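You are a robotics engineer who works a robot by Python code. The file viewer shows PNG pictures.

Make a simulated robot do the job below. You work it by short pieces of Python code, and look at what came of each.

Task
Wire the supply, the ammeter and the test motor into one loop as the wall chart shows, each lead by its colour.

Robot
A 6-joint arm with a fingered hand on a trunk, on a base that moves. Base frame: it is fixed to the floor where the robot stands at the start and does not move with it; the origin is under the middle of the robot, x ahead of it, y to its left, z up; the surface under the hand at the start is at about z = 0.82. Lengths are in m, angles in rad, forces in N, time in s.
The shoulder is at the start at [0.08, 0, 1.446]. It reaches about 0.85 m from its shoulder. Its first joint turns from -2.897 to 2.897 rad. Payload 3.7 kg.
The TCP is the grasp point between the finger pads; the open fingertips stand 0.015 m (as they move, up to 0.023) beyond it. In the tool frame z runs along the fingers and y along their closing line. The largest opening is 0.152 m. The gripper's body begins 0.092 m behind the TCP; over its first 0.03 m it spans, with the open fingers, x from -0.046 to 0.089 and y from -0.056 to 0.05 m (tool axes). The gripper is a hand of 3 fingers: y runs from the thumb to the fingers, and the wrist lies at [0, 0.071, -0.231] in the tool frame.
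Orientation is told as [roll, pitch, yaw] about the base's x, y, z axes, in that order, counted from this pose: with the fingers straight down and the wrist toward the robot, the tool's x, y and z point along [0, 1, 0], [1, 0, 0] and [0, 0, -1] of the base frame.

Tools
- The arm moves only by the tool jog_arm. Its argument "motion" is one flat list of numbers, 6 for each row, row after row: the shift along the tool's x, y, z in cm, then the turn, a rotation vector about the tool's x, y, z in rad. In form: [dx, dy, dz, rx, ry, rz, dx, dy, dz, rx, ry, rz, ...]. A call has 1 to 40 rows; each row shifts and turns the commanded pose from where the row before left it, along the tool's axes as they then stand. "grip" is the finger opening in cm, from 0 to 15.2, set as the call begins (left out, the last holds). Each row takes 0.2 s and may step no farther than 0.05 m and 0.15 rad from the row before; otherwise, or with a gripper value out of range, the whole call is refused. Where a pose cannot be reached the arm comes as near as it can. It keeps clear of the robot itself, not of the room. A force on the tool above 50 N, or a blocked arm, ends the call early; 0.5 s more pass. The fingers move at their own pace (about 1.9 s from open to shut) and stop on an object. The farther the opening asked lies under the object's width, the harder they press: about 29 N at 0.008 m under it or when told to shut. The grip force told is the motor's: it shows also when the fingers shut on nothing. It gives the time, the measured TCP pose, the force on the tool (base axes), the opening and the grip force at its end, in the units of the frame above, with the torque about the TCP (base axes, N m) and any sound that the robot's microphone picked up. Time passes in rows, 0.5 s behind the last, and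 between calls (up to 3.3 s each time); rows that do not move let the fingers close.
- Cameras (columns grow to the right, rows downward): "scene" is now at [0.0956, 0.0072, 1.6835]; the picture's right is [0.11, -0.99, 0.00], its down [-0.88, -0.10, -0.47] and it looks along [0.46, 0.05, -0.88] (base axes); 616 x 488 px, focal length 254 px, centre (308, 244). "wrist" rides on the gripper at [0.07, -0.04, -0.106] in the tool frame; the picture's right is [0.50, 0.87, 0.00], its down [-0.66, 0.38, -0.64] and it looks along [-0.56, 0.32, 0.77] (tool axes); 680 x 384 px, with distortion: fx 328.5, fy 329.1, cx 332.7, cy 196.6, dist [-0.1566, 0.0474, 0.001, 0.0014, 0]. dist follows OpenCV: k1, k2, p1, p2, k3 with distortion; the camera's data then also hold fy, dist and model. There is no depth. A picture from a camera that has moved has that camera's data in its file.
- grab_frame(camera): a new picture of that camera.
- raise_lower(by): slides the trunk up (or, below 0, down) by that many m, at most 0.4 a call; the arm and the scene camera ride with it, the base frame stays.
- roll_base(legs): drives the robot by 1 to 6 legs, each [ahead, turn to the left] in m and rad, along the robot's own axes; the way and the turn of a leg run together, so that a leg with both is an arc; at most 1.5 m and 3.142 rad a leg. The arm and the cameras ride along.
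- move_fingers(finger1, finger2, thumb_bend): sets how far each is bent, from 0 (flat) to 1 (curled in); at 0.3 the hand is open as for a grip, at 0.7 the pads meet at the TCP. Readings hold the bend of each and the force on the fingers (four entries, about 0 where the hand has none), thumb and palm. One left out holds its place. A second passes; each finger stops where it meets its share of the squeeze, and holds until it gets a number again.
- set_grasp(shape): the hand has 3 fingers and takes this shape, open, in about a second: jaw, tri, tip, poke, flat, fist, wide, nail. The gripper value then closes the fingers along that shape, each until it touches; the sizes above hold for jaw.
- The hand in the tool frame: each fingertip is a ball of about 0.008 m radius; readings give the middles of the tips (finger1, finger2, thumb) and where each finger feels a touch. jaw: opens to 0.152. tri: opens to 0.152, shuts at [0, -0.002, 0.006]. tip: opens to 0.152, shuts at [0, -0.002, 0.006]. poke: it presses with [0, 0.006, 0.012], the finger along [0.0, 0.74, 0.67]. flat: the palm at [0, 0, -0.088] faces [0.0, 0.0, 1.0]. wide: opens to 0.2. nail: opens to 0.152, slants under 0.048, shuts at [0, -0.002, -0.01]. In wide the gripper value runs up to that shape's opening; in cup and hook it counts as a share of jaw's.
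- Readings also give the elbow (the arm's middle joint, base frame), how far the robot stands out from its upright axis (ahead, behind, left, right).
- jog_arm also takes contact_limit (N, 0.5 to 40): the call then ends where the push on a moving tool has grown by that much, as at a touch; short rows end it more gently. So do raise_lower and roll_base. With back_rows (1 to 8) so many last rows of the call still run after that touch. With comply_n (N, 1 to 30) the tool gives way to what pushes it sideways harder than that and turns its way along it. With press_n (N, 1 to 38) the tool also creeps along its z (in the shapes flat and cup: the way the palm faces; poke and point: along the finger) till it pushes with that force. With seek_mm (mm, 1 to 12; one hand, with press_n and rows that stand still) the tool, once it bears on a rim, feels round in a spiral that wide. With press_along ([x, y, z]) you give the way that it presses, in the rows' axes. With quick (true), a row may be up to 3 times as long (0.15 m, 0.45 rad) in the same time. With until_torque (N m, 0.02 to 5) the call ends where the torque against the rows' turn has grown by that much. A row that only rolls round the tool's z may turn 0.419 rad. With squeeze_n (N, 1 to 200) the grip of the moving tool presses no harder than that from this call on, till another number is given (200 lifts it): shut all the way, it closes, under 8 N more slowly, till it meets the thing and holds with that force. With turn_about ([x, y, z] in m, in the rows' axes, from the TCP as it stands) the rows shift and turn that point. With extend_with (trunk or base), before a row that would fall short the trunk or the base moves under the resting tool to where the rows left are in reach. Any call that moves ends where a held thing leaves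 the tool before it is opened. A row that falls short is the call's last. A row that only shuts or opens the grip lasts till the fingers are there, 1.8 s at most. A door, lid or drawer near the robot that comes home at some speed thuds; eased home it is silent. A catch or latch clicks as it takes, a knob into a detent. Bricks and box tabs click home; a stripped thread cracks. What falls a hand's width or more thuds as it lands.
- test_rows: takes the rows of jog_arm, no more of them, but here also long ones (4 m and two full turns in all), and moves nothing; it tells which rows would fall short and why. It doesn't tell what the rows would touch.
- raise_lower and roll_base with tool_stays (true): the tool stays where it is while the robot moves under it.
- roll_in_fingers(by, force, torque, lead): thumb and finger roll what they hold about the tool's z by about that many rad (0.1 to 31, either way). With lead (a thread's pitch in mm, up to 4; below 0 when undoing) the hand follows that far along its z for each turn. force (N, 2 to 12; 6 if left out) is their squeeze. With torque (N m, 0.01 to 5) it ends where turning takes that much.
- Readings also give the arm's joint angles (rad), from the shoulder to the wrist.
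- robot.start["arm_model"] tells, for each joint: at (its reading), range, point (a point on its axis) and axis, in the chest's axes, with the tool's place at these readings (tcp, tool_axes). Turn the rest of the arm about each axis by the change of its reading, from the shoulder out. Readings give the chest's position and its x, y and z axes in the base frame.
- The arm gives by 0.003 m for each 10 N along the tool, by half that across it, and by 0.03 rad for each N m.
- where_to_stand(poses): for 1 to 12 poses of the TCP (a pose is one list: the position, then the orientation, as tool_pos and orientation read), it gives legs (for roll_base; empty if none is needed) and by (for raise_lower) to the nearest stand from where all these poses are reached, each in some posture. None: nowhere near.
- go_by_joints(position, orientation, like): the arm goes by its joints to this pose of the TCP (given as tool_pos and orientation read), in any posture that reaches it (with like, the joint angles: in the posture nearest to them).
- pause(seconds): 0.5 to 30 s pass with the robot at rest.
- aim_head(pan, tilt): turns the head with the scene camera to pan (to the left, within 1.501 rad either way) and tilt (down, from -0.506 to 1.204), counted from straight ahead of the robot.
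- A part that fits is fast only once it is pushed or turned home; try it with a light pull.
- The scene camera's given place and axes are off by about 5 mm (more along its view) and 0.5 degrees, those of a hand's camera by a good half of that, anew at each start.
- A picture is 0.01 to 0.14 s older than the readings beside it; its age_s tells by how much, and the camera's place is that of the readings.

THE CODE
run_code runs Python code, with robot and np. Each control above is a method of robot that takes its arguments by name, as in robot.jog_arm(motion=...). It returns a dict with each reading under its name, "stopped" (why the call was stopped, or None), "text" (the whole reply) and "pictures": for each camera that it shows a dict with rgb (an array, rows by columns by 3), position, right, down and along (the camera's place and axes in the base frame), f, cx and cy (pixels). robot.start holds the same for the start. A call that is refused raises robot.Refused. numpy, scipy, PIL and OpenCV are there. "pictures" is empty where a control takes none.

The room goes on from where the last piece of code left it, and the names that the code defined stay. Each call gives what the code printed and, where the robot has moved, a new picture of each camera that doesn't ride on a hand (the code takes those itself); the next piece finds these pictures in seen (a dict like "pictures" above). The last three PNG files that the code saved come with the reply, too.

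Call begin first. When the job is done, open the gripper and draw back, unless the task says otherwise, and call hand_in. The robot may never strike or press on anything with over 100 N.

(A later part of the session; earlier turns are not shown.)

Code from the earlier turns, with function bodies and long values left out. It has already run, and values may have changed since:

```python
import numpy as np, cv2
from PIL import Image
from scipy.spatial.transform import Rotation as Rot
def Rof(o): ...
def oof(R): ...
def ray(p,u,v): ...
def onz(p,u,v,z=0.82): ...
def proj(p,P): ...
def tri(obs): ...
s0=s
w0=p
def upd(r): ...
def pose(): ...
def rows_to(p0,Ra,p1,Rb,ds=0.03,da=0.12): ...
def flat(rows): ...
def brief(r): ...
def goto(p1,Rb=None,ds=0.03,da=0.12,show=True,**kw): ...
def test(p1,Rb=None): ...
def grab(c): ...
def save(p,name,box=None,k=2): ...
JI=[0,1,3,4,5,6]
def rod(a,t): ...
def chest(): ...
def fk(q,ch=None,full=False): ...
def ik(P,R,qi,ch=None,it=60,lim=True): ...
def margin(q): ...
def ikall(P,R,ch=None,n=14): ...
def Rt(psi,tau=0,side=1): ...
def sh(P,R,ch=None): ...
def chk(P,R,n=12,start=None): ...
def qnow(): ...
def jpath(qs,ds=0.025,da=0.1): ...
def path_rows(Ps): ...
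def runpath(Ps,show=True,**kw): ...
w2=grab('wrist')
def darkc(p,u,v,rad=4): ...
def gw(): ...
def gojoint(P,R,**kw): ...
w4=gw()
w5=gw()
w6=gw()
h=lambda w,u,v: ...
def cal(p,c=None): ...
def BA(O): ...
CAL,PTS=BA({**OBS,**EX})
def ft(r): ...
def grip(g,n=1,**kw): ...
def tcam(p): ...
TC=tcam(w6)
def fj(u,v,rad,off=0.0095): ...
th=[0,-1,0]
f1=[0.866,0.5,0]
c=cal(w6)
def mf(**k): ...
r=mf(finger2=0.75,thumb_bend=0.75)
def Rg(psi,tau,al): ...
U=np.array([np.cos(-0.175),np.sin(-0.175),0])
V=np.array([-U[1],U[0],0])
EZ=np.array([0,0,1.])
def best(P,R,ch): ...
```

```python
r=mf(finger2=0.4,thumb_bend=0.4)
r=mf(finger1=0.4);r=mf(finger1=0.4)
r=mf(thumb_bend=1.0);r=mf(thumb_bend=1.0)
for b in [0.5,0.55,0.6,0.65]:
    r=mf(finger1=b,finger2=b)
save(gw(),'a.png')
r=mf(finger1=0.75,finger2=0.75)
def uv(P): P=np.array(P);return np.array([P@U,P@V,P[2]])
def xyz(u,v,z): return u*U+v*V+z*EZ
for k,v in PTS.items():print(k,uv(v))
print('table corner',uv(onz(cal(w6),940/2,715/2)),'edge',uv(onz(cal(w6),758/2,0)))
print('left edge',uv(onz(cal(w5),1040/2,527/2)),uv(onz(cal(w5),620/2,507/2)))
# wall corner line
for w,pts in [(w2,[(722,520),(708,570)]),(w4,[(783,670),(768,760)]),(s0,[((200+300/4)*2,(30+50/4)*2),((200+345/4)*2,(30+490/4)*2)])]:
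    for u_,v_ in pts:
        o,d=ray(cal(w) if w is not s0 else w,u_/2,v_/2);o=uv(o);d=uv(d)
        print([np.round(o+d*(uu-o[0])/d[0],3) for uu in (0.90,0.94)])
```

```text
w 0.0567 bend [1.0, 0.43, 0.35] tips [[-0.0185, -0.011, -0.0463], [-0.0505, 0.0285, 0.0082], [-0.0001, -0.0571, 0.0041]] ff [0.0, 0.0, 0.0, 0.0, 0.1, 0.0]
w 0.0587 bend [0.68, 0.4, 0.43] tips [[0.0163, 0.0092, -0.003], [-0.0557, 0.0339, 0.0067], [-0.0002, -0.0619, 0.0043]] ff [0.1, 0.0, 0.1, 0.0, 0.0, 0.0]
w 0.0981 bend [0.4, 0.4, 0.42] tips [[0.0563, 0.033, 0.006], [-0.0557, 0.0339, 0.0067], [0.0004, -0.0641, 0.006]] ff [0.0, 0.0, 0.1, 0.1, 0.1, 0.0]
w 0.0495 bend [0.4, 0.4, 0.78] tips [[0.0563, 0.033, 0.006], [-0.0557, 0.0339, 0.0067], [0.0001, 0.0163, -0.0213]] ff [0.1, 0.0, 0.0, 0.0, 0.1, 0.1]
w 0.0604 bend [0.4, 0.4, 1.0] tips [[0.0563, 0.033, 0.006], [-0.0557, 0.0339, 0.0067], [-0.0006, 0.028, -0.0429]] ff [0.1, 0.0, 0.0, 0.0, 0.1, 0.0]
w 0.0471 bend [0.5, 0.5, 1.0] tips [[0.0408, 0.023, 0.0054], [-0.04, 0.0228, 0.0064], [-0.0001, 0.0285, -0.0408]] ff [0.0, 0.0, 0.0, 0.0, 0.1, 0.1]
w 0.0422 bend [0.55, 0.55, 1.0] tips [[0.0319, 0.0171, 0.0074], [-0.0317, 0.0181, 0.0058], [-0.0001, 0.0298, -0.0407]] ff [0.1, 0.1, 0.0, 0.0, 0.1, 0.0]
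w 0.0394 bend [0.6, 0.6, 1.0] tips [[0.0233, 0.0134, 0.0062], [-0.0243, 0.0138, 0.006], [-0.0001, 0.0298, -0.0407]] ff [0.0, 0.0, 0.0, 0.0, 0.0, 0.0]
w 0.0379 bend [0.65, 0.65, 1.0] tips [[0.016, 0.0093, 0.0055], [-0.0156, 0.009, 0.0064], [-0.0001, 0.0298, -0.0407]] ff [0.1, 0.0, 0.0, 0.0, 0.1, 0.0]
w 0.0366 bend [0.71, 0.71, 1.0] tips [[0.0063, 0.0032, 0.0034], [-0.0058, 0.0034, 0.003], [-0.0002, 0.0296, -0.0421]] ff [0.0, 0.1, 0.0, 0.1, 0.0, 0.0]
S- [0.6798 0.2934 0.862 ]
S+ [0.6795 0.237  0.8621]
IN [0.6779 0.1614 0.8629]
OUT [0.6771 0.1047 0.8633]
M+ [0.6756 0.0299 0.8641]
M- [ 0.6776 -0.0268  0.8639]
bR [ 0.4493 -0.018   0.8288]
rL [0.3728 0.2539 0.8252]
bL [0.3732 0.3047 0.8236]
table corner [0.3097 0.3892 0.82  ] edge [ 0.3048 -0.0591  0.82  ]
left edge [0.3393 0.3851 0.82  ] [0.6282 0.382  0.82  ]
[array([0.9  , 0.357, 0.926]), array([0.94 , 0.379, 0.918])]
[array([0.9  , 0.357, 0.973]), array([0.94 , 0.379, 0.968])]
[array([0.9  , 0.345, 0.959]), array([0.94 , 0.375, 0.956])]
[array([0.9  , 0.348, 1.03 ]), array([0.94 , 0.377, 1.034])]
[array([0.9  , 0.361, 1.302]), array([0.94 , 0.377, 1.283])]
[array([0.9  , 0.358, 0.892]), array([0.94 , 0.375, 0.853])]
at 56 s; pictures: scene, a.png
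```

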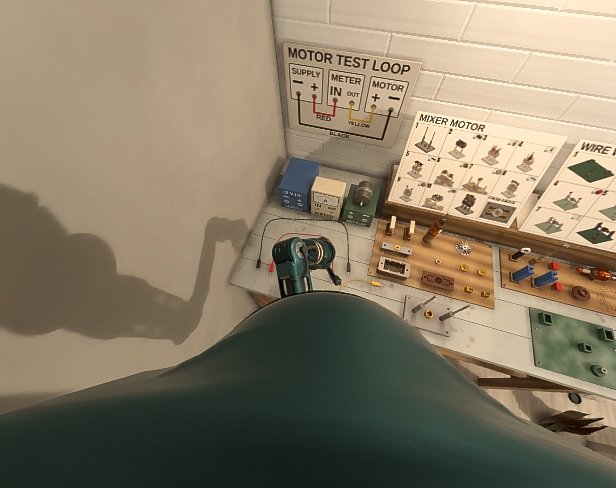

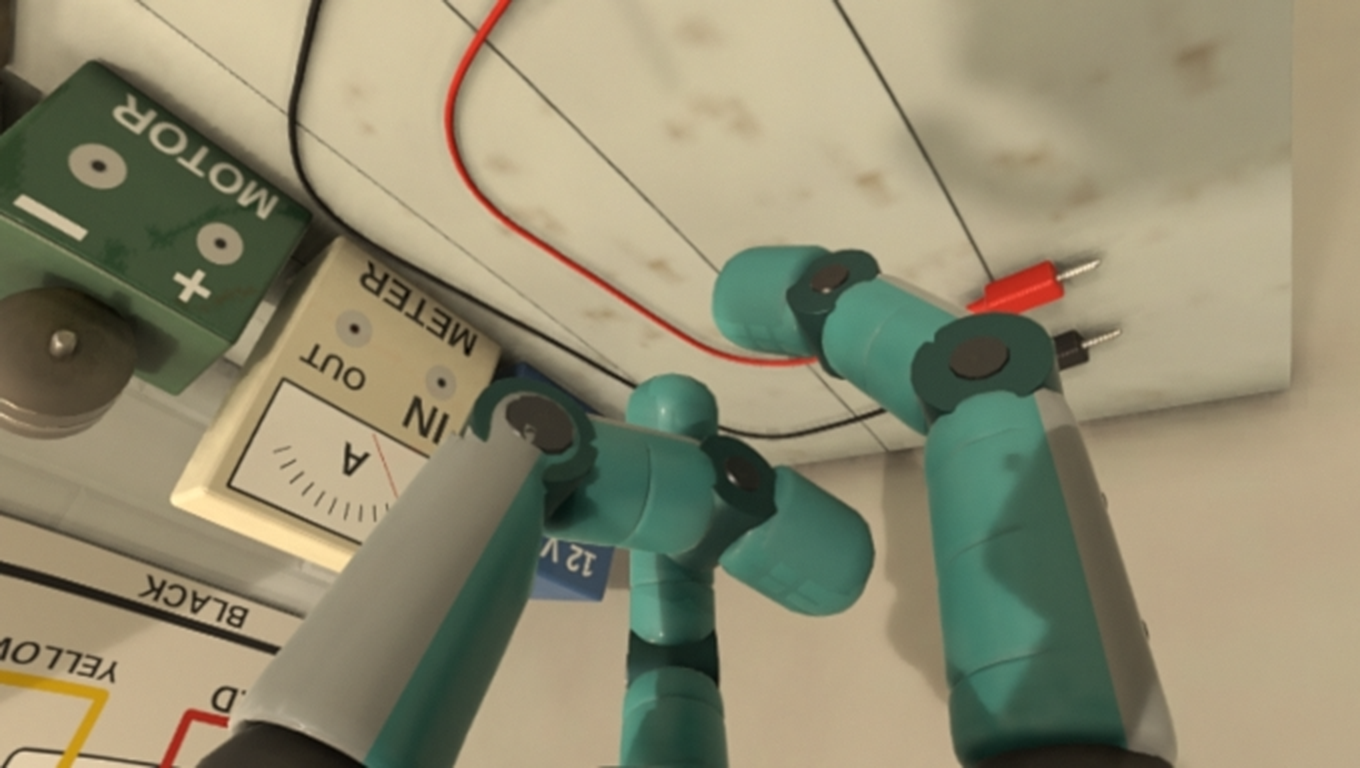

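```python
print('curl thumb',fj(738,470,th),fj(540,424,th))
PSI=-0.175
def Rp(psi,tau,roll=0,al=270,pitch=0):
    d=np.array([np.cos(psi),np.sin(psi),0]);l=np.array([-d[1],d[0],0])
    return Rot.from_rotvec(d*roll).as_matrix()@Rot.from_rotvec(-l*pitch).as_matrix()@Rg(psi,tau,al)
PIN=np.array([0,0.0085,0.006])
def allq(P,R,ch): return [(round(float(margin(q)),2),np.round(q[JI],1).tolist()) for q in ikall(P,R,ch,10)]
for dz in [-0.05,-0.15]:
  ch=(np.array([0,0,1.4456+dz]),np.eye(3));print('chest',dz)
  for k in ['S-','S+','OUT','M+','M-']:
    for roll in [0,-0.3,0.3]:
        R=Rp(PSI,0.62,roll);print(k,roll,allq(PTS[k]-0.015*U-R@PIN,R,ch))
```

```text
curl thumb (np.float64(-0.0042), np.float64(-0.0339)) (np.float64(0.0286), np.float64(-0.041))
chest -0.05
S- 0 []
S- -0.3 []
S- 0.3 [(0.5, [-0.4, 0.6, 0.5, 1.3, 0.5, 2.3]), (0.5, [-0.4, 0.6, 0.5, -1.8, -0.5, -0.9])]
S+ 0 [(0.47, [-0.3, 0.6, 0.7, 1.5, 0.5, 1.7]), (0.66, [-0.3, 0.6, 0.7, -1.6, -0.5, -1.4])]
S+ -0.3 []
S+ 0.3 [(0.8, [-0.2, 0.5, 0.8, -1.6, -0.3, -1.2]), (0.63, [-0.2, 0.5, 0.8, 1.6, 0.3, 2.0])]
OUT 0 [(0.7, [-0.1, 0.4, 1.1, 2.1, 0.3, 1.1]), (0.94, [-0.1, 0.4, 1.1, -1.0, -0.3, -2.1])]
OUT -0.3 [(0.94, [-0.2, 0.4, 1.0, -1.4, -0.4, -2.0])]
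OUT 0.3 [(0.52, [0.1, 0.3, 1.1, -0.3, -0.1, -2.5]), (0.06, [0.1, 0.3, 1.1, 2.8, 0.1, 0.7])]
M+ 0 [(0.12, [0.1, 0.3, 1.2, -0.2, -0.2, -2.9])]
M+ -0.3 [(0.73, [0.0, 0.3, 1.1, -1.1, -0.3, -2.3]), (0.71, [0.0, 0.3, 1.1, 2.0, 0.2, 0.9])]
M+ 0.3 [(0.65, [0.3, 0.3, 1.1, -2.2, 0.2, -0.6]), (0.51, [0.3, 0.3, 1.1, 0.9, -0.2, 2.5])]
M- 0 [(0.32, [0.3, 0.3, 1.1, -2.5, 0.2, -0.6]), (0.48, [0.3, 0.3, 1.1, 0.6, -0.2, 2.5])]
M- -0.3 [(0.25, [0.2, 0.3, 1.1, -0.7, -0.1, -2.7]), (0.4, [0.2, 0.3, 1.1, 2.5, 0.1, 0.4])]
M- 0.3 [(0.66, [0.4, 0.4, 1.1, -1.9, 0.3, -1.0]), (0.86, [0.4, 0.4, 1.1, 1.3, -0.3, 2.1])]
chest -0.15
S- 0 [(0.27, [-0.4, 0.6, 1.0, 2.1, 0.7, 1.1]), (0.99, [-0.4, 0.6, 1.0, -1.1, -0.7, -2.0])]
S- -0.3 [(0.19, [-0.5, 0.7, 0.7, 1.8, 0.8, 1.1]), (0.71, [-0.5, 0.7, 0.7, -1.3, -0.8, -2.0])]
S- 0.3 [(0.38, [-0.4, 0.5, 1.2, 2.2, 0.6, 1.2]), (1.09, [-0.4, 0.5, 1.2, -0.9, -0.6, -1.9])]
S+ 0 [(0.78, [-0.3, 0.5, 1.2, -0.9, -0.7, -2.2]), (0.31, [-0.3, 0.5, 1.2, 2.2, 0.7, 0.9])]
S+ -0.3 [(0.74, [-0.4, 0.6, 1.1, -1.1, -0.7, -2.3]), (0.23, [-0.4, 0.6, 1.1, 2.0, 0.7, 0.9])]
S+ 0.3 [(0.86, [-0.2, 0.4, 1.3, -0.7, -0.5, -2.1]), (0.4, [-0.2, 0.4, 1.3, 2.5, 0.5, 1.0])]
OUT 0 [(0.27, [-0.1, 0.3, 1.5, -0.4, -0.6, -2.7]), (0.14, [-0.1, 0.3, 1.5, 2.7, 0.6, 0.4])]
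OUT -0.3 [(0.35, [-0.2, 0.4, 1.4, 2.4, 0.6, 0.4]), (0.29, [-0.2, 0.4, 1.4, -0.7, -0.6, -2.7])]
OUT 0.3 [(0.24, [0.1, 0.3, 1.5, -0.1, -0.5, -2.8])]
M+ 0 []
M+ -0.3 [(0.17, [0.0, 0.3, 1.5, 2.7, 0.5, 0.1])]
M+ 0.3 []
M- 0 [(0.05, [0.3, 0.3, 1.5, 0.2, -0.5, 3.0])]
M- -0.3 []
M- 0.3 [(0.1, [0.4, 0.3, 1.5, 0.5, -0.6, 2.9]), (0.27, [0.4, 0.3, 1.5, -2.6, 0.6, -0.2])]
at 56 s; pictures: none, as the robot has not moved
```

```python
r=mf(finger1=0.55,finger2=0.55)
def tcp_for(pinch,R): return np.array(pinch)-R@PIN
def pinchpos():
    p,R=pose();return p+R@PIN
R=Rp(np.pi,0.0)
Ps=gojoint(tcp_for([0.441,-0.036,0.875],R),R,dry=True)
print(robot.test_rows(motion=flat(path_rows(Ps)))['text'])
```

```text
w 0.0433 bend [0.55, 0.55, 1.0] tips [[0.032, 0.0183, 0.0064], [-0.031, 0.0172, 0.0064], [-0.0002, 0.0296, -0.0421]] ff [0.0, 0.0, 0.1, 0.0, 0.0, 0.0]
Traceback (most recent call last):
  File "code19", line 7, in <module>
    Ps=gojoint(tcp_for([0.441,-0.036,0.875],R),R,dry=True)
  File "code10", line 7, in gojoint
    c=ikall(P,R);q=min(c,key=lambda x:np.abs(x-qnow()).sum())
                   ~~~^^^^^^^^^^^^^^^^^^^^^^^^^^^^^^^^^^^^^^^
ValueError: min() iterable argument is empty
at 57 s; pictures: scene
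```

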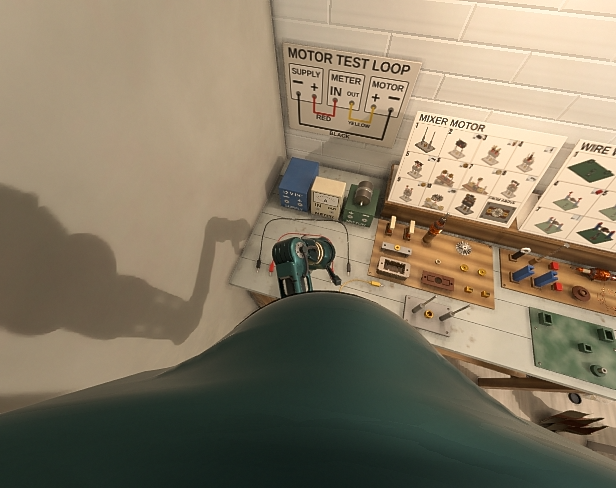

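```python
for dz in [0,0.03]:
  ch=(np.array([0,0,1.4456+dz]),np.eye(3))
  for tau in [-0.2,0,0.15,0.3]:
    R=Rp(np.pi,tau)
    print(dz,tau,[ (best(tcp_for([0.441,-0.036,z],R),R,ch) or [None])[0] for z in (0.828,0.85,0.875,0.9)])
```

```text
0 -0.2 [0.0, None, None, None]
0 0 [None, None, None, None]
0 0.15 [0.06, None, None, None]
0 0.3 [None, None, None, None]
0.03 -0.2 [0.13, 0.04, None, None]
0.03 0 [0.11, None, None, None]
0.03 0.15 [None, None, None, None]
0.03 0.3 [None, None, None, None]
at 57 s; pictures: none, as the robot has not moved
```

```python
r=mf(finger1=0.3,finger2=0.3)
upd(robot.set_grasp(shape='jaw'));r=grip(15.2,5)
P,R=[0.34,-0.17,0.97],Rt(0.3,-0.25)
chk(P,R);
goto(P,R);w7=gw();save(w7,'a.png')
```

```text
w 0.0705 bend [0.32, 0.32, 1.0] tips [[0.0689, 0.0393, 0.0064], [-0.0689, 0.0402, 0.0072], [-0.0002, 0.0296, -0.0421]] ff [0.0, 0.0, 0.0, 0.1, 0.0, 0.0]
w 0.1519 bend [0.3, 0.3, 0.3] tips [[0.0735, 0.0422, 0.0063], [-0.0729, 0.0425, 0.0062], [0.0005, -0.0845, 0.0066]] ff [0.1, 0.0, 0.1, 0.0, 0.0, 0.1]
margins [0.38, 0.36, 0.34, 0.32, 0.31, 0.29, 0.28, 0.28, 0.27, 0.27, 0.27, 0.28] q [ 0.28  0.07  1.97 -0.71 -1.73 -2.48]
t 62.8 pos [0.3382, -0.169, 0.9702] ori [0.245, -0.004, 1.866] F [-0.8, -0.8, -0.2] T [0.0, 0.0, -0.03] w 0.1519 gf 0.0 stop None
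at 63 s; pictures: scene, a.png
```

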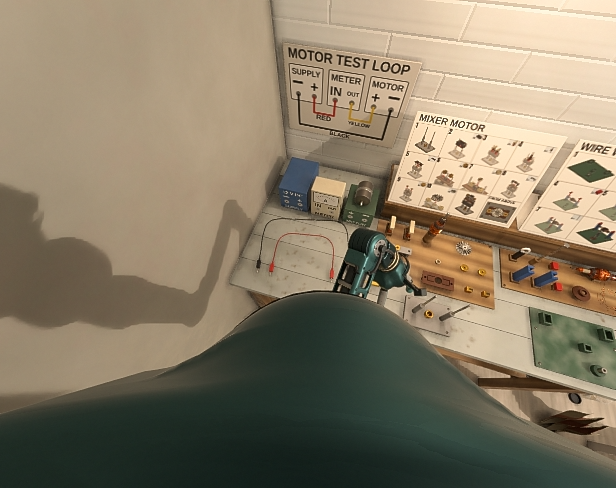

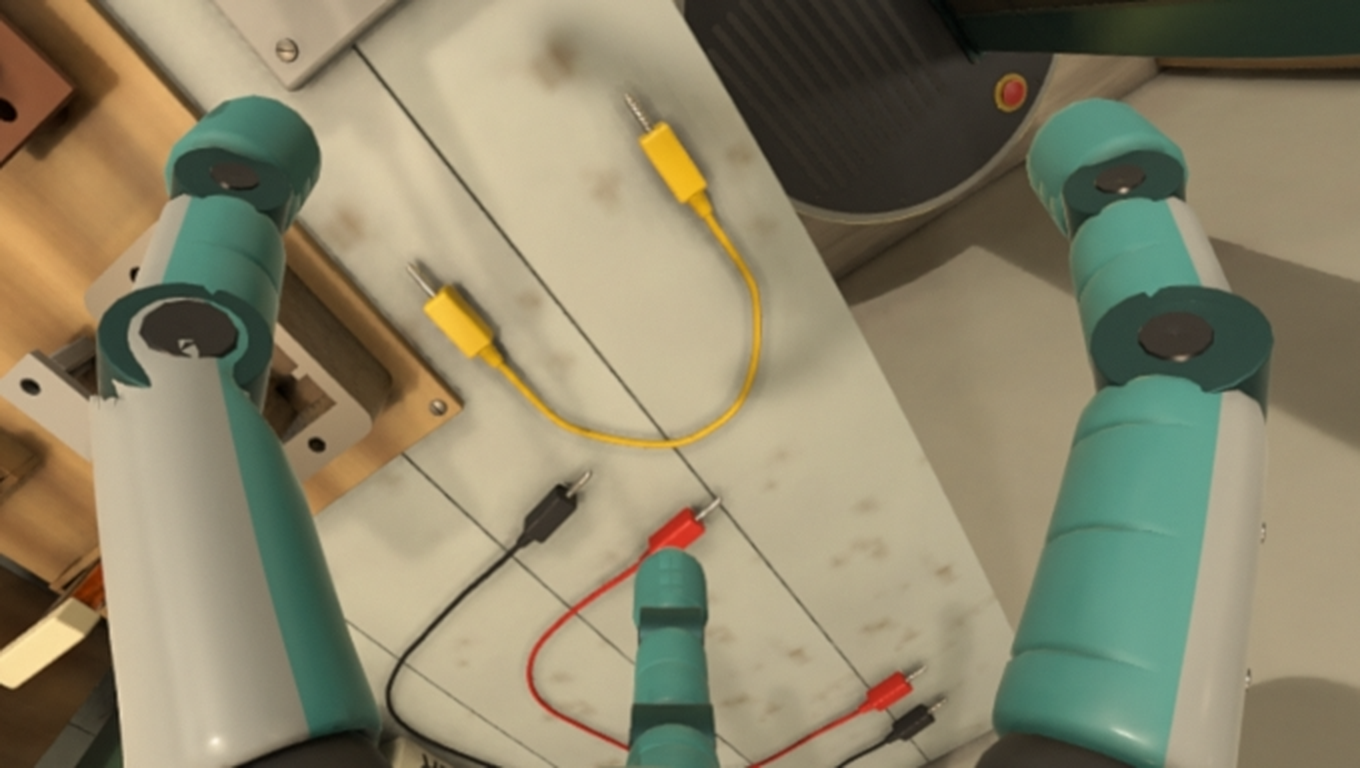

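```python
def topview(p,name,ur=(0.28,0.72),vr=(-0.2,0.4),z=0.824,res=0.0005,grid=0.05,docal=True):
    c=cal(p) if docal and 'dist' in p else p
    us=np.arange(ur[1],ur[0],-res);vs=np.arange(vr[1],vr[0],-res)
    UU,VV=np.meshgrid(us,vs,indexing='ij')
    P=UU[...,None]*U+VV[...,None]*V+z*EZ-c['position']
    X,Y,Zc=P@c['right'],P@c['down'],P@c['along']
    x,y=X/Zc,Y/Zc;r2=x*x+y*y
    k1,k2,p1,p2,_=c.get('dist',np.zeros(5));f=1+k1*r2+k2*r2*r2
    xd=x*f+2*p1*x*y+p2*(r2+2*x*x);yd=y*f+p1*(r2+2*y*y)+2*p2*x*y
    mx=(xd*c['f']+c['cx']).astype(np.float32);my=(yd*c.get('fy',c['f'])+c['cy']).astype(np.float32);mx[Zc<=0]=-9
    im=cv2.remap(np.ascontiguousarray(p['rgb']),mx,my,cv2.INTER_CUBIC)
    raw=im.copy()
    if grid:
        ov=im.copy()
        for g in np.arange(np.ceil(ur[0]/grid)*grid,ur[1],grid):
            yy=int(round((ur[1]-g)/res));cv2.line(ov,(0,yy),(im.shape[1],yy),(0,120,255),1);cv2.putText(im,f'{g:.3f}',(2,yy-2),0,0.45,(0,0,255),1);cv2.putText(ov,f'{g:.3f}',(2,yy-2),0,0.45,(0,0,255),1)
        for g in np.arange(np.ceil(vr[0]/grid)*grid,vr[1],grid):
            xx=int(round((vr[1]-g)/res));cv2.line(ov,(xx,0),(xx,im.shape[0]),(0,120,255),1);cv2.putText(im,f'{g:.3f}',(xx+2,12),0,0.45,(0,0,255),1);cv2.putText(ov,f'{g:.3f}',(xx+2,12),0,0.45,(0,0,255),1)
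        im=cv2.addWeighted(im,.6,ov,.4,0)
    if name:Image.fromarray(im).save(name)
    return raw
topview(w7,'a.png',(0.28,0.72),(-0.25,0.4));topview(w5,'b.png',(0.28,0.72),(-0.25,0.4))
for n,o in dict(yfar=[h(w7,411,263)],bR=[h(w0,298,337),h(w6,426,283),h(w7,589,473)],rR=[h(w6,591,358),h(w7,719,500)],stain=[h(w6,854,527),h(w7,946,572)],gap=[h(w6,543,275),h(w7,678,449)]).items():
    if len(o)>1:
        X,e=tri([(cal(p),u,v) for p,u,v in o]);print(n,uv(X),e)
```

```text
bR [ 0.4495 -0.018   0.8289] [array([0.3, 0.4]), array([-0.1,  0.1]), array([ 0.4, -0.2])]
rR [0.4073 0.0338 0.8317] [array([-0.4,  0.2]), array([ 0.3, -0.2])]
stain [0.3292 0.1747 0.8264] [array([1.6, 0. ]), array([-1.3,  0.2])]
gap [ 0.4086 -0.0031  0.8293] [array([ 0.6, -0.3]), array([-0.4,  0.3])]
at 63 s; pictures: a.png, b.png
```

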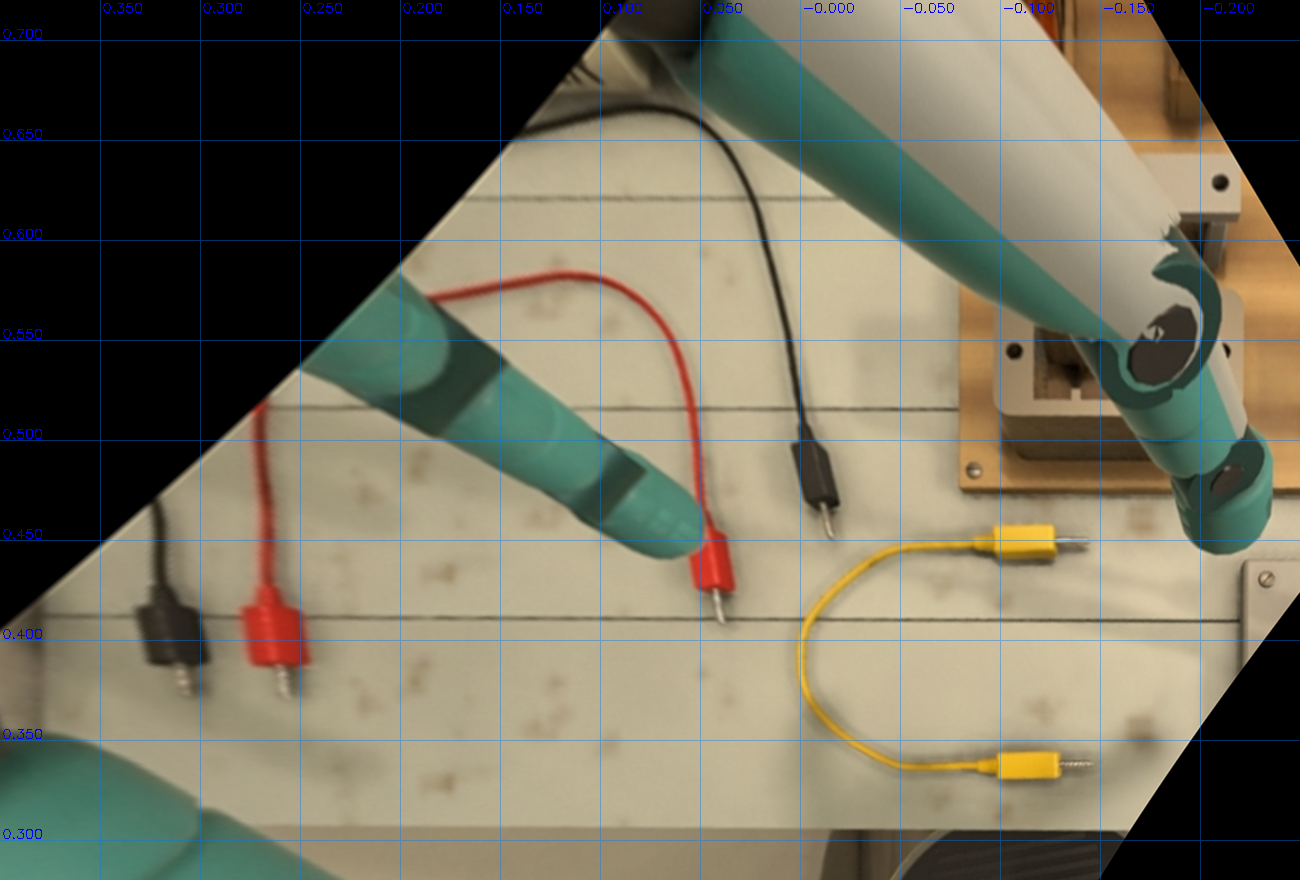

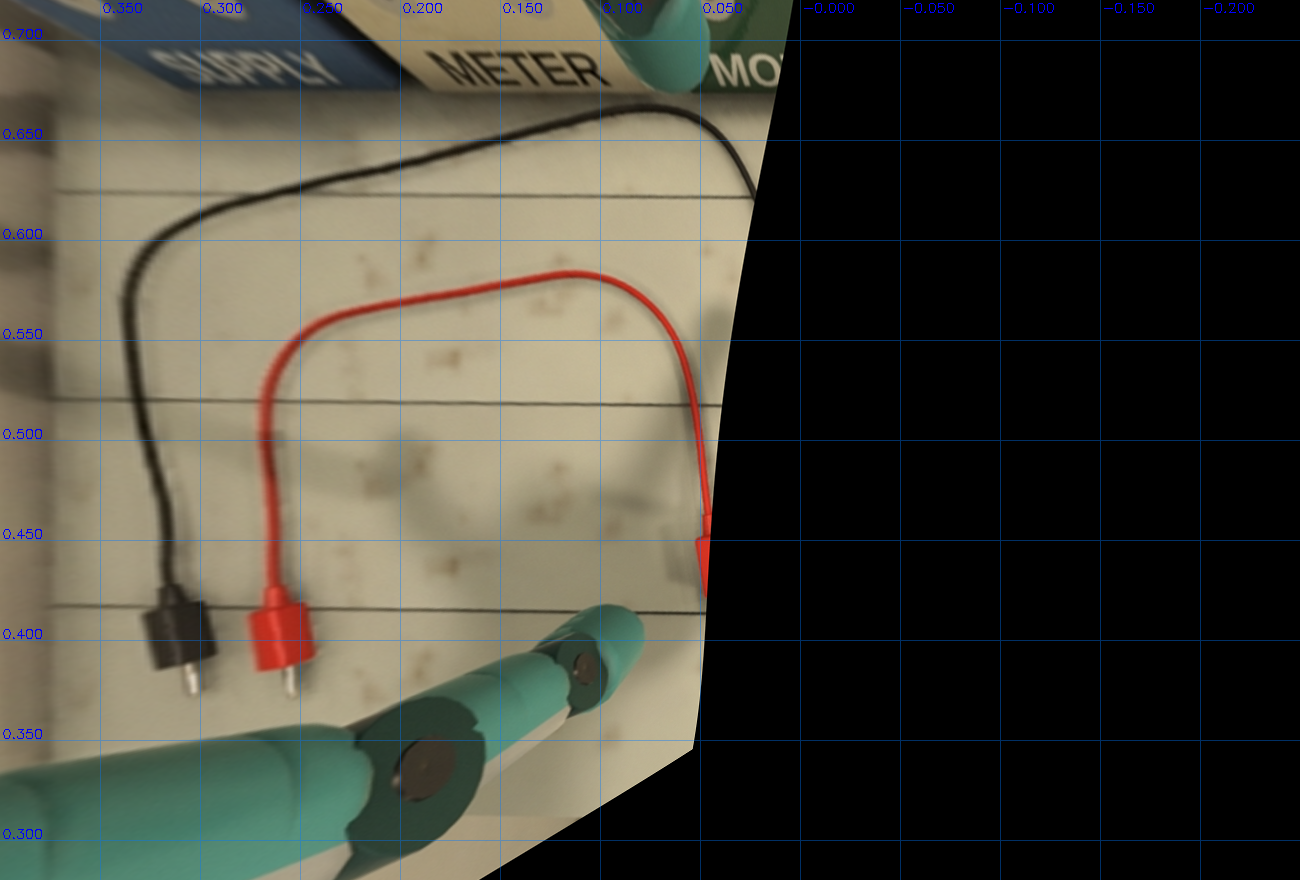

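```python
def hand2(b=0.57):
    mf(finger1=0.3,finger2=0.3)
    for i in range(3):
        r=mf(thumb_bend=1.0)
        if r['bend'][2]>0.97:break
    r=mf(finger1=b,finger2=b)
    if abs(r['bend'][0]-b)>0.015: r=mf(finger1=b,finger2=b)
hand2()
R=Rp(np.pi-0.3,0,al=90)
Ps=gojoint(tcp_for(xyz(0.40,0.18,0.89),R),R,dry=True)
print(robot.test_rows(motion=flat(path_rows(Ps)))['text'])
R2=Rp(np.pi,0,al=90)
print(allq(tcp_for(xyz(0.405,0.26,0.83),R2),R2,None),allq(tcp_for(xyz(0.405,0.31,0.83),R2),R2,None))
```

```text
w 0.1311 bend [0.3, 0.3, 0.3] tips [[0.0735, 0.0422, 0.0063], [-0.0729, 0.0425, 0.0062], [0.0005, -0.0845, 0.0066]] ff [0.0, 0.2, 0.2, 0.0, 0.0, 0.1]
w 0.0664 bend [0.3, 0.3, 0.8] tips [[0.0735, 0.0422, 0.0063], [-0.0729, 0.0425, 0.0062], [0.0003, 0.0114, -0.0125]] ff [0.0, 0.0, 0.0, 0.0, 0.0, 0.0]
w 0.0738 bend [0.3, 0.3, 1.0] tips [[0.0735, 0.0422, 0.0063], [-0.0729, 0.0425, 0.0062], [0.0002, 0.0293, -0.0436]] ff [0.0, 0.1, 0.0, 0.1, 0.1, 0.1]
w 0.0486 bend [0.53, 0.53, 1.0] tips [[0.034, 0.0205, 0.0087], [-0.0341, 0.02, 0.0076], [0.0005, 0.028, -0.0447]] ff [0.0, 0.1, 0.1, 0.0, 0.0, 0.1]
w 0.0417 bend [0.56, 0.56, 0.99] tips [[0.0309, 0.0181, 0.0064], [-0.03, 0.0186, 0.0051], [-0.0001, 0.029, -0.0398]] ff [0.1, 0.1, 0.0, 0.0, 0.1, 0.0]
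tips box [ 0.3017 -0.1605  0.8896] [0.4335 0.1393 1.0087]
every row is in reach
fingertips at the last pose, as now bent (base frame): [[0.408, 0.078, 0.889], [0.426, 0.137, 0.889], [0.407, 0.111, 0.935]]
[(0.56, [-0.5, 0.2, 1.3, -0.4, -0.9, -2.4]), (0.02, [-0.5, 0.2, 1.3, 2.7, 0.9, 0.7])] [(0.02, [-0.6, 0.3, 1.2, 2.6, 0.9, 0.8]), (0.69, [-0.6, 0.3, 1.2, -0.5, -0.9, -2.3])]
at 69 s; pictures: scene
```

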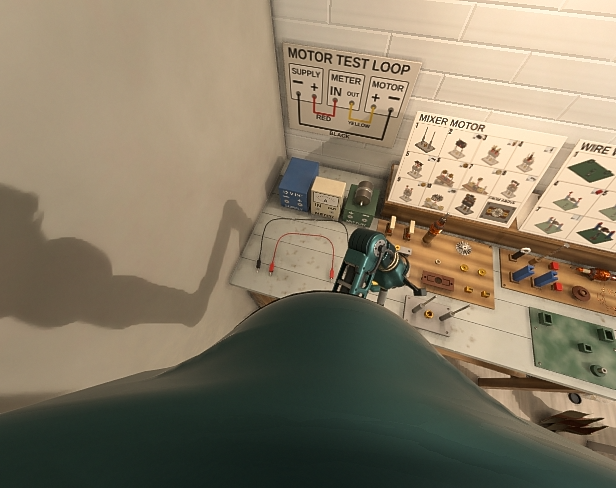

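```python
runpath(Ps)
goto(tcp_for(xyz(0.40,0.18,0.845),R),R)
r=goto(tcp_for(xyz(0.40,0.18,0.822),R),R,ds=0.001,contact_limit=2)
print(r['text']);p_,R_=pose();print(p_+np.array(r['fingertips'])@R_.T)
goto(tcp_for(xyz(0.40,0.18,0.87),R),R)
R=R2
goto(tcp_for(xyz(0.405,0.26,0.865),R),R);wa=gw();save(wa,'a.png');topview(wa,'b.png',(0.35,0.46),(0.2,0.34),z=0.83,res=0.00015,grid=0.01)
```

```text
t 71.9 pos [0.4328, 0.1034, 0.8944] ori [-0.004, -0.001, 2.842] F [-0.1, -0.8, 0.5] T [-0.01, 0.01, 0.0] w 0.0417 gf 0.1 stop None
t 72.7 pos [0.433, 0.1032, 0.8513] ori [0.007, -0.001, 2.844] F [0.0, -0.1, -0.1] T [0.0, 0.0, 0.02] w 0.0417 gf 0.0 stop None
t 76.5 pos [0.4348, 0.1054, 0.8361] ori [0.006, 0.0, 2.843] F [-0.2, -0.5, 0.3] T [-0.03, 0.05, 0.01] w 0.0415 gf 0.1 stop stopped in row 17: the force on the tool changed by as much as was asked; the commanded pose now lies on the row's line, as far along as the tool got
clock: 76.5
tool_pos: [0.4348, 0.1054, 0.8361]
orientation: [0.006, 0.0, 2.843]
contact_force: [-0.2, -0.5, 0.3]
wrist_torque: [-0.03, 0.05, 0.01]
grip_width: 0.0415
gripper_force: 0.1
shape: fingers
bend: [0.56, 0.56, 1.0]
finger forces: [0.1, 0.2, 0.0, 0.0, 0.1, 0.0]
fingertips: [[0.0298, 0.0179, 0.0067], [-0.0294, 0.0167, 0.0058], [-0.0001, 0.029, -0.0398]]
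joint angles: [-0.419, 0.052, 0.0, 1.501, -0.511, -1.052, -2.283]
elbow: [0.129, 0.0216, 1.104]
joints allow a turn about the tool's z of: [2.269, -0.349]
trunk travel left (down, up): [-0.806, 0.034]
robot x, y, heading: [0.0001, 0.001, 0.0]
stands out: [0.486, 0.268, 0.304, 0.304]
chest position: [-0.0015, 0.0008, 1.4449]
chest axes: [[1.0, 0.0, 0.0], [0.0, 1.0, -0.0001], [0.0, 0.0001, 1.0]]
head pan, tilt: [0.11, 1.084]
stopped in row 17: the force on the tool changed by as much as was asked; the commanded pose now lies on the row's line, as far along as the tool got
[[0.4089 0.0821 0.8296]
 [0.4275 0.1384 0.8301]
 [0.4072 0.1143 0.8759]]
t 77.4 pos [0.4315, 0.1052, 0.8769] ori [-0.004, -0.005, 2.844] F [0.7, 0.1, -0.5] T [-0.04, 0.01, -0.02] w 0.0414 gf 0.2 stop None
t 78.4 pos [0.4537, 0.1856, 0.8706] ori [0.005, 0.002, 3.134] F [0.5, -0.6, -0.5] T [0.0, 0.02, -0.02] w 0.0414 gf 0.2 stop None
at 78 s; pictures: scene, a.png, b.png
```

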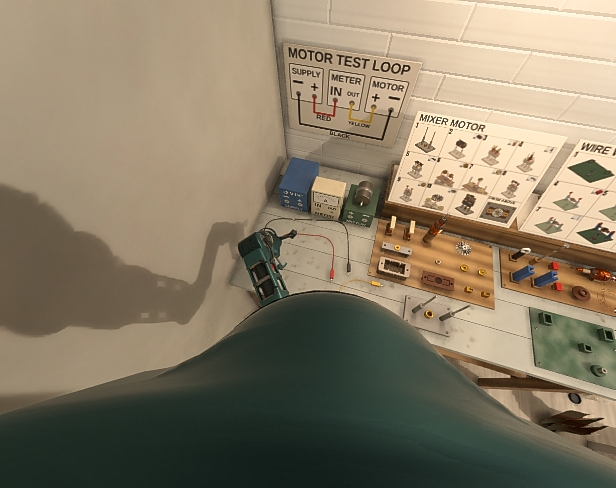

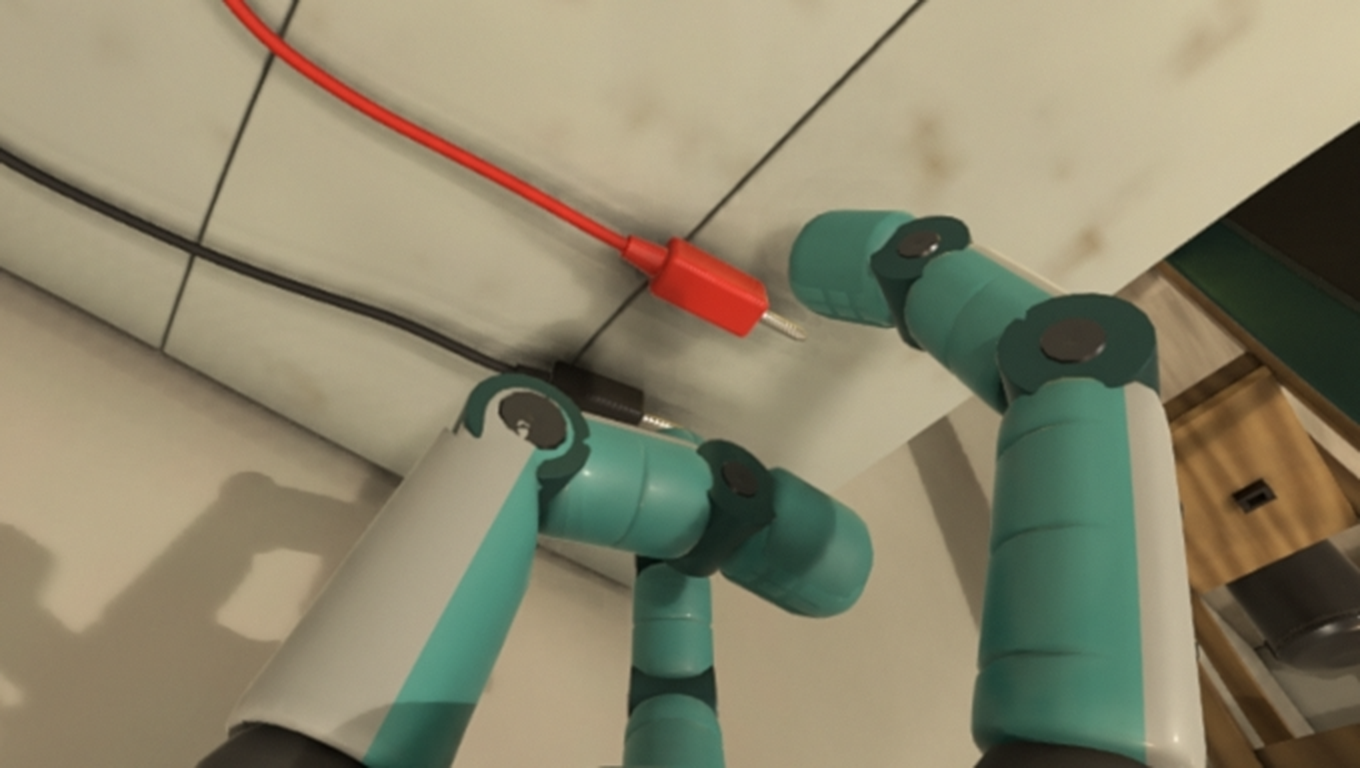

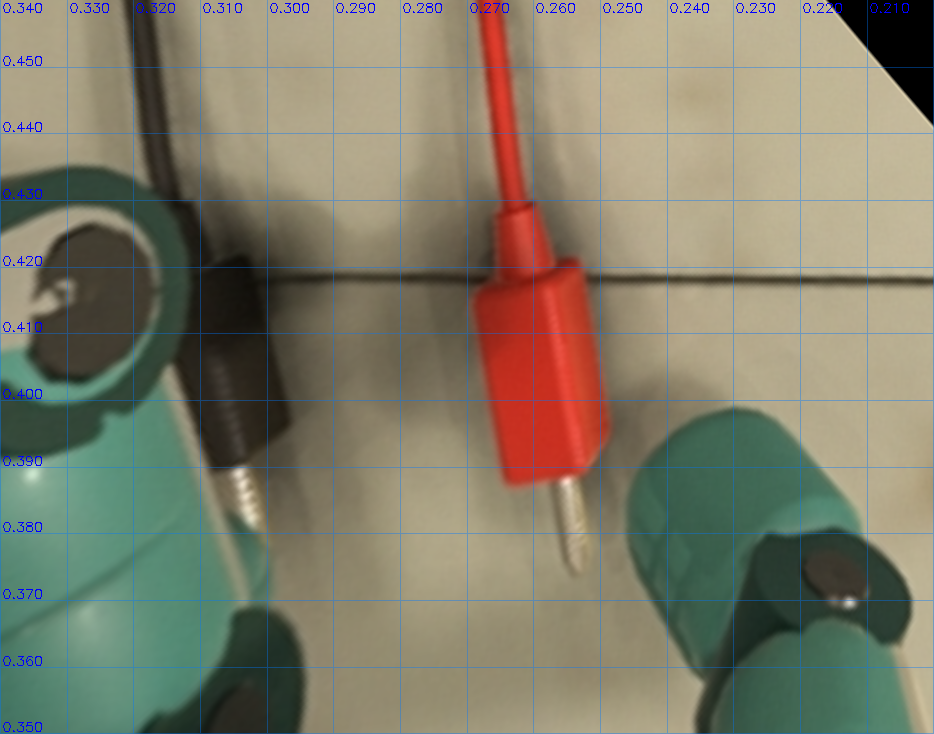

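```python
TZ=0.821;AZ=0.8275
def pt(w,u,v,z=AZ): return onz(cal(w),u/2-.25,v/2-.25,z)
def plug_on_table(w,tip,boot):
    a=pt(w,*tip);b=pt(w,*boot);d=(a-b)/np.linalg.norm(a-b)
    c=(a+b)/2-0.004*d
    print('len',np.linalg.norm(a-b),'centre',uv(c),'psi',np.arctan2(d[1],d[0]));return c,d,np.arctan2(d[1],d[0])
c,d,psi=plug_on_table(wa,(804,337),(626,247))
R=Rp(psi,0,al=90)
P=c-0.002*d;P[2]=0.845
goto(tcp_for(P,R),R)
P[2]=0.8305
goto(tcp_for(P,R),R,ds=0.003,contact_limit=3)
print(uv(pinchpos()))
save(gw(),'a.png')
```

```text
len 0.055707849491786116 centre [0.4042 0.2598 0.8275] psi -3.136169646470059
t 79.0 pos [0.4534, 0.1853, 0.851] ori [-0.006, -0.001, -3.132] F [-0.2, -0.1, 0.3] T [-0.01, 0.0, 0.02] w 0.0414 gf 0.1 stop None
t 80.5 pos [0.4541, 0.1858, 0.8366] ori [0.004, 0.0, -3.143] F [-1.1, -0.1, 0.3] T [0.0, 0.0, 0.02] w 0.0414 gf 0.1 stop None
[0.4064 0.2605 0.8306]
at 80 s; pictures: scene, a.png
```

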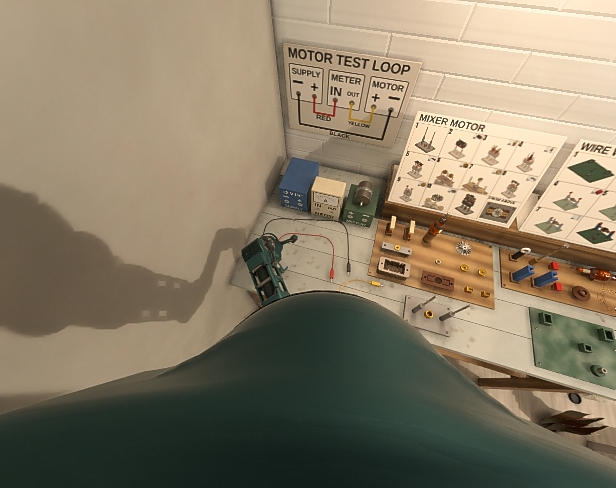

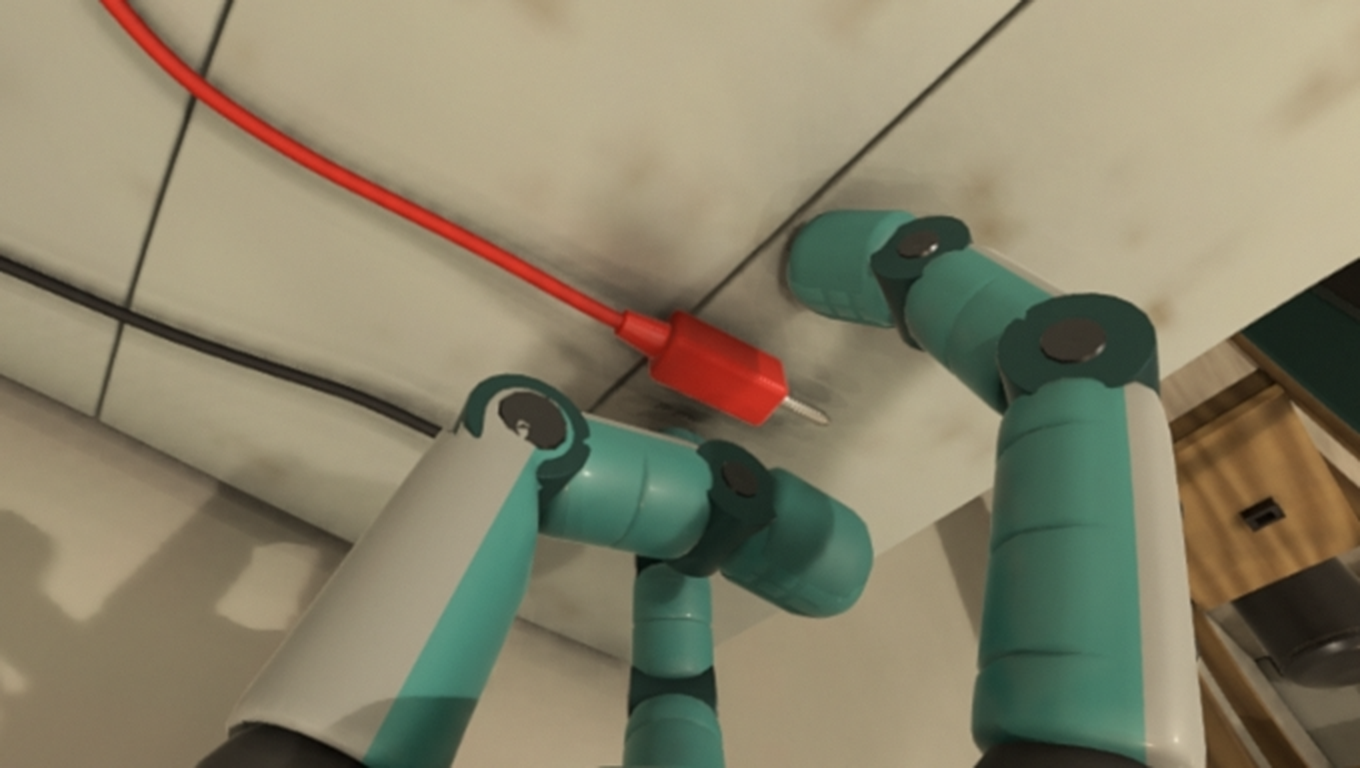

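```python
r=mf(finger1=0.63,finger2=0.63);brief(r)
r=mf(finger1=0.72,finger2=0.72);print(r['text'])
save(gw(),'a.png')
```

```text
w 0.0382 bend [0.63, 0.63, 1.0] tips [[0.0196, 0.0112, 0.0058], [-0.0191, 0.011, 0.0061], [-0.0001, 0.029, -0.0398]] ff [0.1, 0.0, 0.0, 0.1, 0.0, 0.1]
t 81.5 pos [0.4538, 0.1855, 0.8366] ori [0.004, 0.0, -3.143] F [-0.2, -0.9, 0.2] T [0.0, 0.03, 0.0] w 0.0382 gf 0.0 stop None
w 0.0392 bend [0.66, 0.66, 1.0] tips [[0.0125, 0.008, 0.0082], [-0.0117, 0.0072, 0.0072], [-0.0001, 0.029, -0.0398]] ff [10.4, 9.7, 0.1, 0.0, 0.0, 0.0]
clock: 82.3
tool_pos: [0.4537, 0.1849, 0.8369]
orientation: [0.004, 0.002, -3.143]
contact_force: [-0.9, -0.4, 2.9]
mean force: [-0.23, 0.09, 1.15]
wrist_torque: [-0.01, 0.02, -0.04]
grip_width: 0.0392
gripper_force: 9.7
shape: fingers
bend: [0.66, 0.66, 1.0]
finger forces: [10.4, 9.7, 0.1, 0.0, 0.0, 0.0]
fingertips: [[0.0125, 0.008, 0.0082], [-0.0117, 0.0072, 0.0072], [-0.0001, 0.029, -0.0398]]
touch: [[0.0074, 0.0071, 0.0097], [-0.0068, 0.0072, 0.0077], -]
joint angles: [-0.55, 0.183, 0.0, 1.337, -0.429, -0.944, -2.442]
elbow: [0.161, 0.0494, 1.1168]
trunk travel left (down, up): [-0.806, 0.034]
robot x, y, heading: [0.0001, 0.001, 0.0]
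stands out: [0.515, 0.268, 0.304, 0.304]
chest position: [0.0001, -0.0003, 1.4456]
chest axes: [[1.0, 0.0, 0.0004], [0.0, 1.0, 0.0002], [-0.0004, -0.0002, 1.0]]
head pan, tilt: [0.11, 1.084]
at 82 s; pictures: scene, a.png
```

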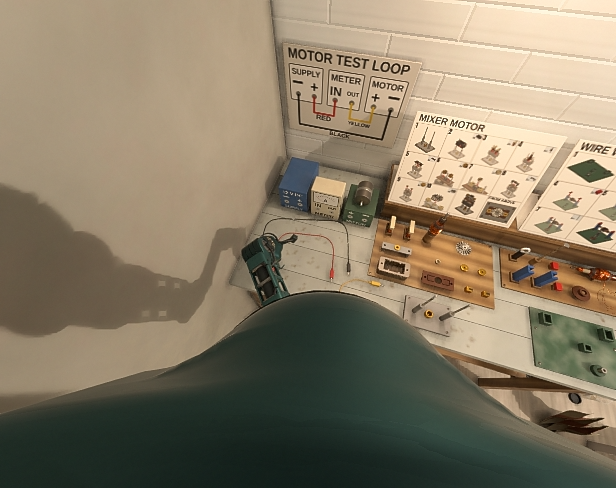

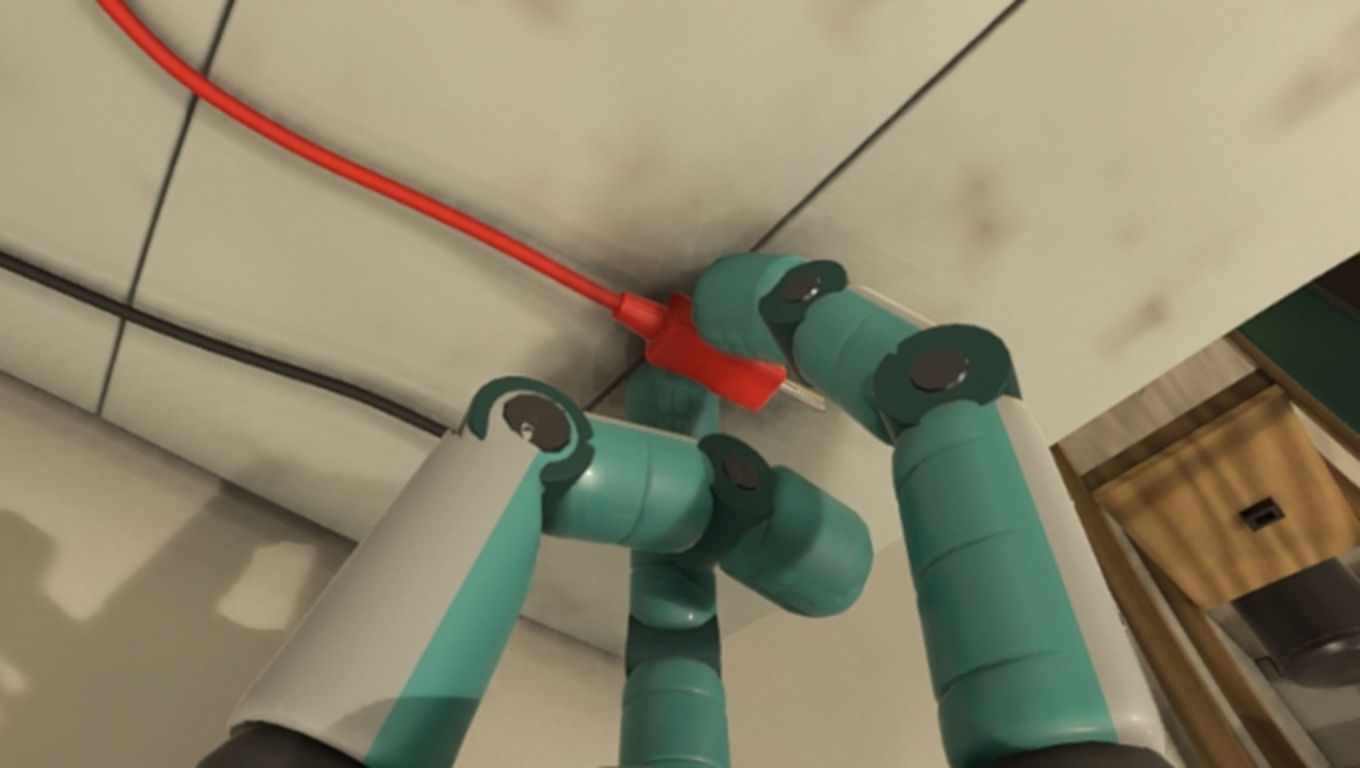

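```python
p_,R_=pose()
r=goto(p_+[0,0,0.03],R_,ds=0.006);ft(r);print(r.get('touch'))
save(gw(),'a.png')
s1=(*pose(),qnow())
R=Rp(PSI,0,al=90)
for pos,ps in [((0.44,0.25,0.85),np.radians(120)),((0.48,0.23,0.845),np.radians(60)),((0.51,0.21,0.84),np.radians(10)),((0.51,0.21,0.829),np.radians(10))]:
    R=Rp(ps,0,al=90);s1=chk(tcp_for(xyz(*pos),R),R,start=s1)
```

```text
t 84.0 pos [0.4544, 0.1849, 0.8643] ori [0.004, 0.0, -3.143] F [0.7, -0.3, -0.7] T [0.0, 0.04, 0.02] w 0.0394 gf 9.5 stop None
w 0.0394 bend [0.66, 0.66, 1.0] tips [[0.0125, 0.008, 0.0082], [-0.0117, 0.0072, 0.0072], [-0.0001, 0.029, -0.0398]] ff [9.0, 8.9, 0.1, 0.1, 0.0, 0.0]
[[0.0059, 0.0069, 0.0081], [-0.0067, 0.0069, 0.0078], None]
margins [0.61, 0.71, 0.8, 0.82, 0.78, 0.73, 0.69, 0.65, 0.61, 0.57, 0.53, 0.5] q [-0.55  0.42  1.05 -0.7  -1.51 -1.48]
margins [0.46, 0.43, 0.4, 0.38, 0.36, 0.35, 0.34, 0.36, -0.0, -0.005, -0.013, -0.019] q [-0.4   0.88  0.15 -0.39 -1.61 -0.54]
margins [-0.023, -0.026, -0.028, -0.031, -0.034, -0.036, -0.038, -0.04, -0.041, -0.043, -0.044, -0.045] q [-0.24  0.9   0.15  0.04 -1.73  0.06]
margins [-0.046, -0.046, -0.047, -0.047, -0.048, -0.048, -0.049, -0.049, -0.05, -0.05, -0.051, -0.051] q [-0.24  0.89  0.15  0.04 -1.71  0.06]
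at 84 s; pictures: scene, a.png
```

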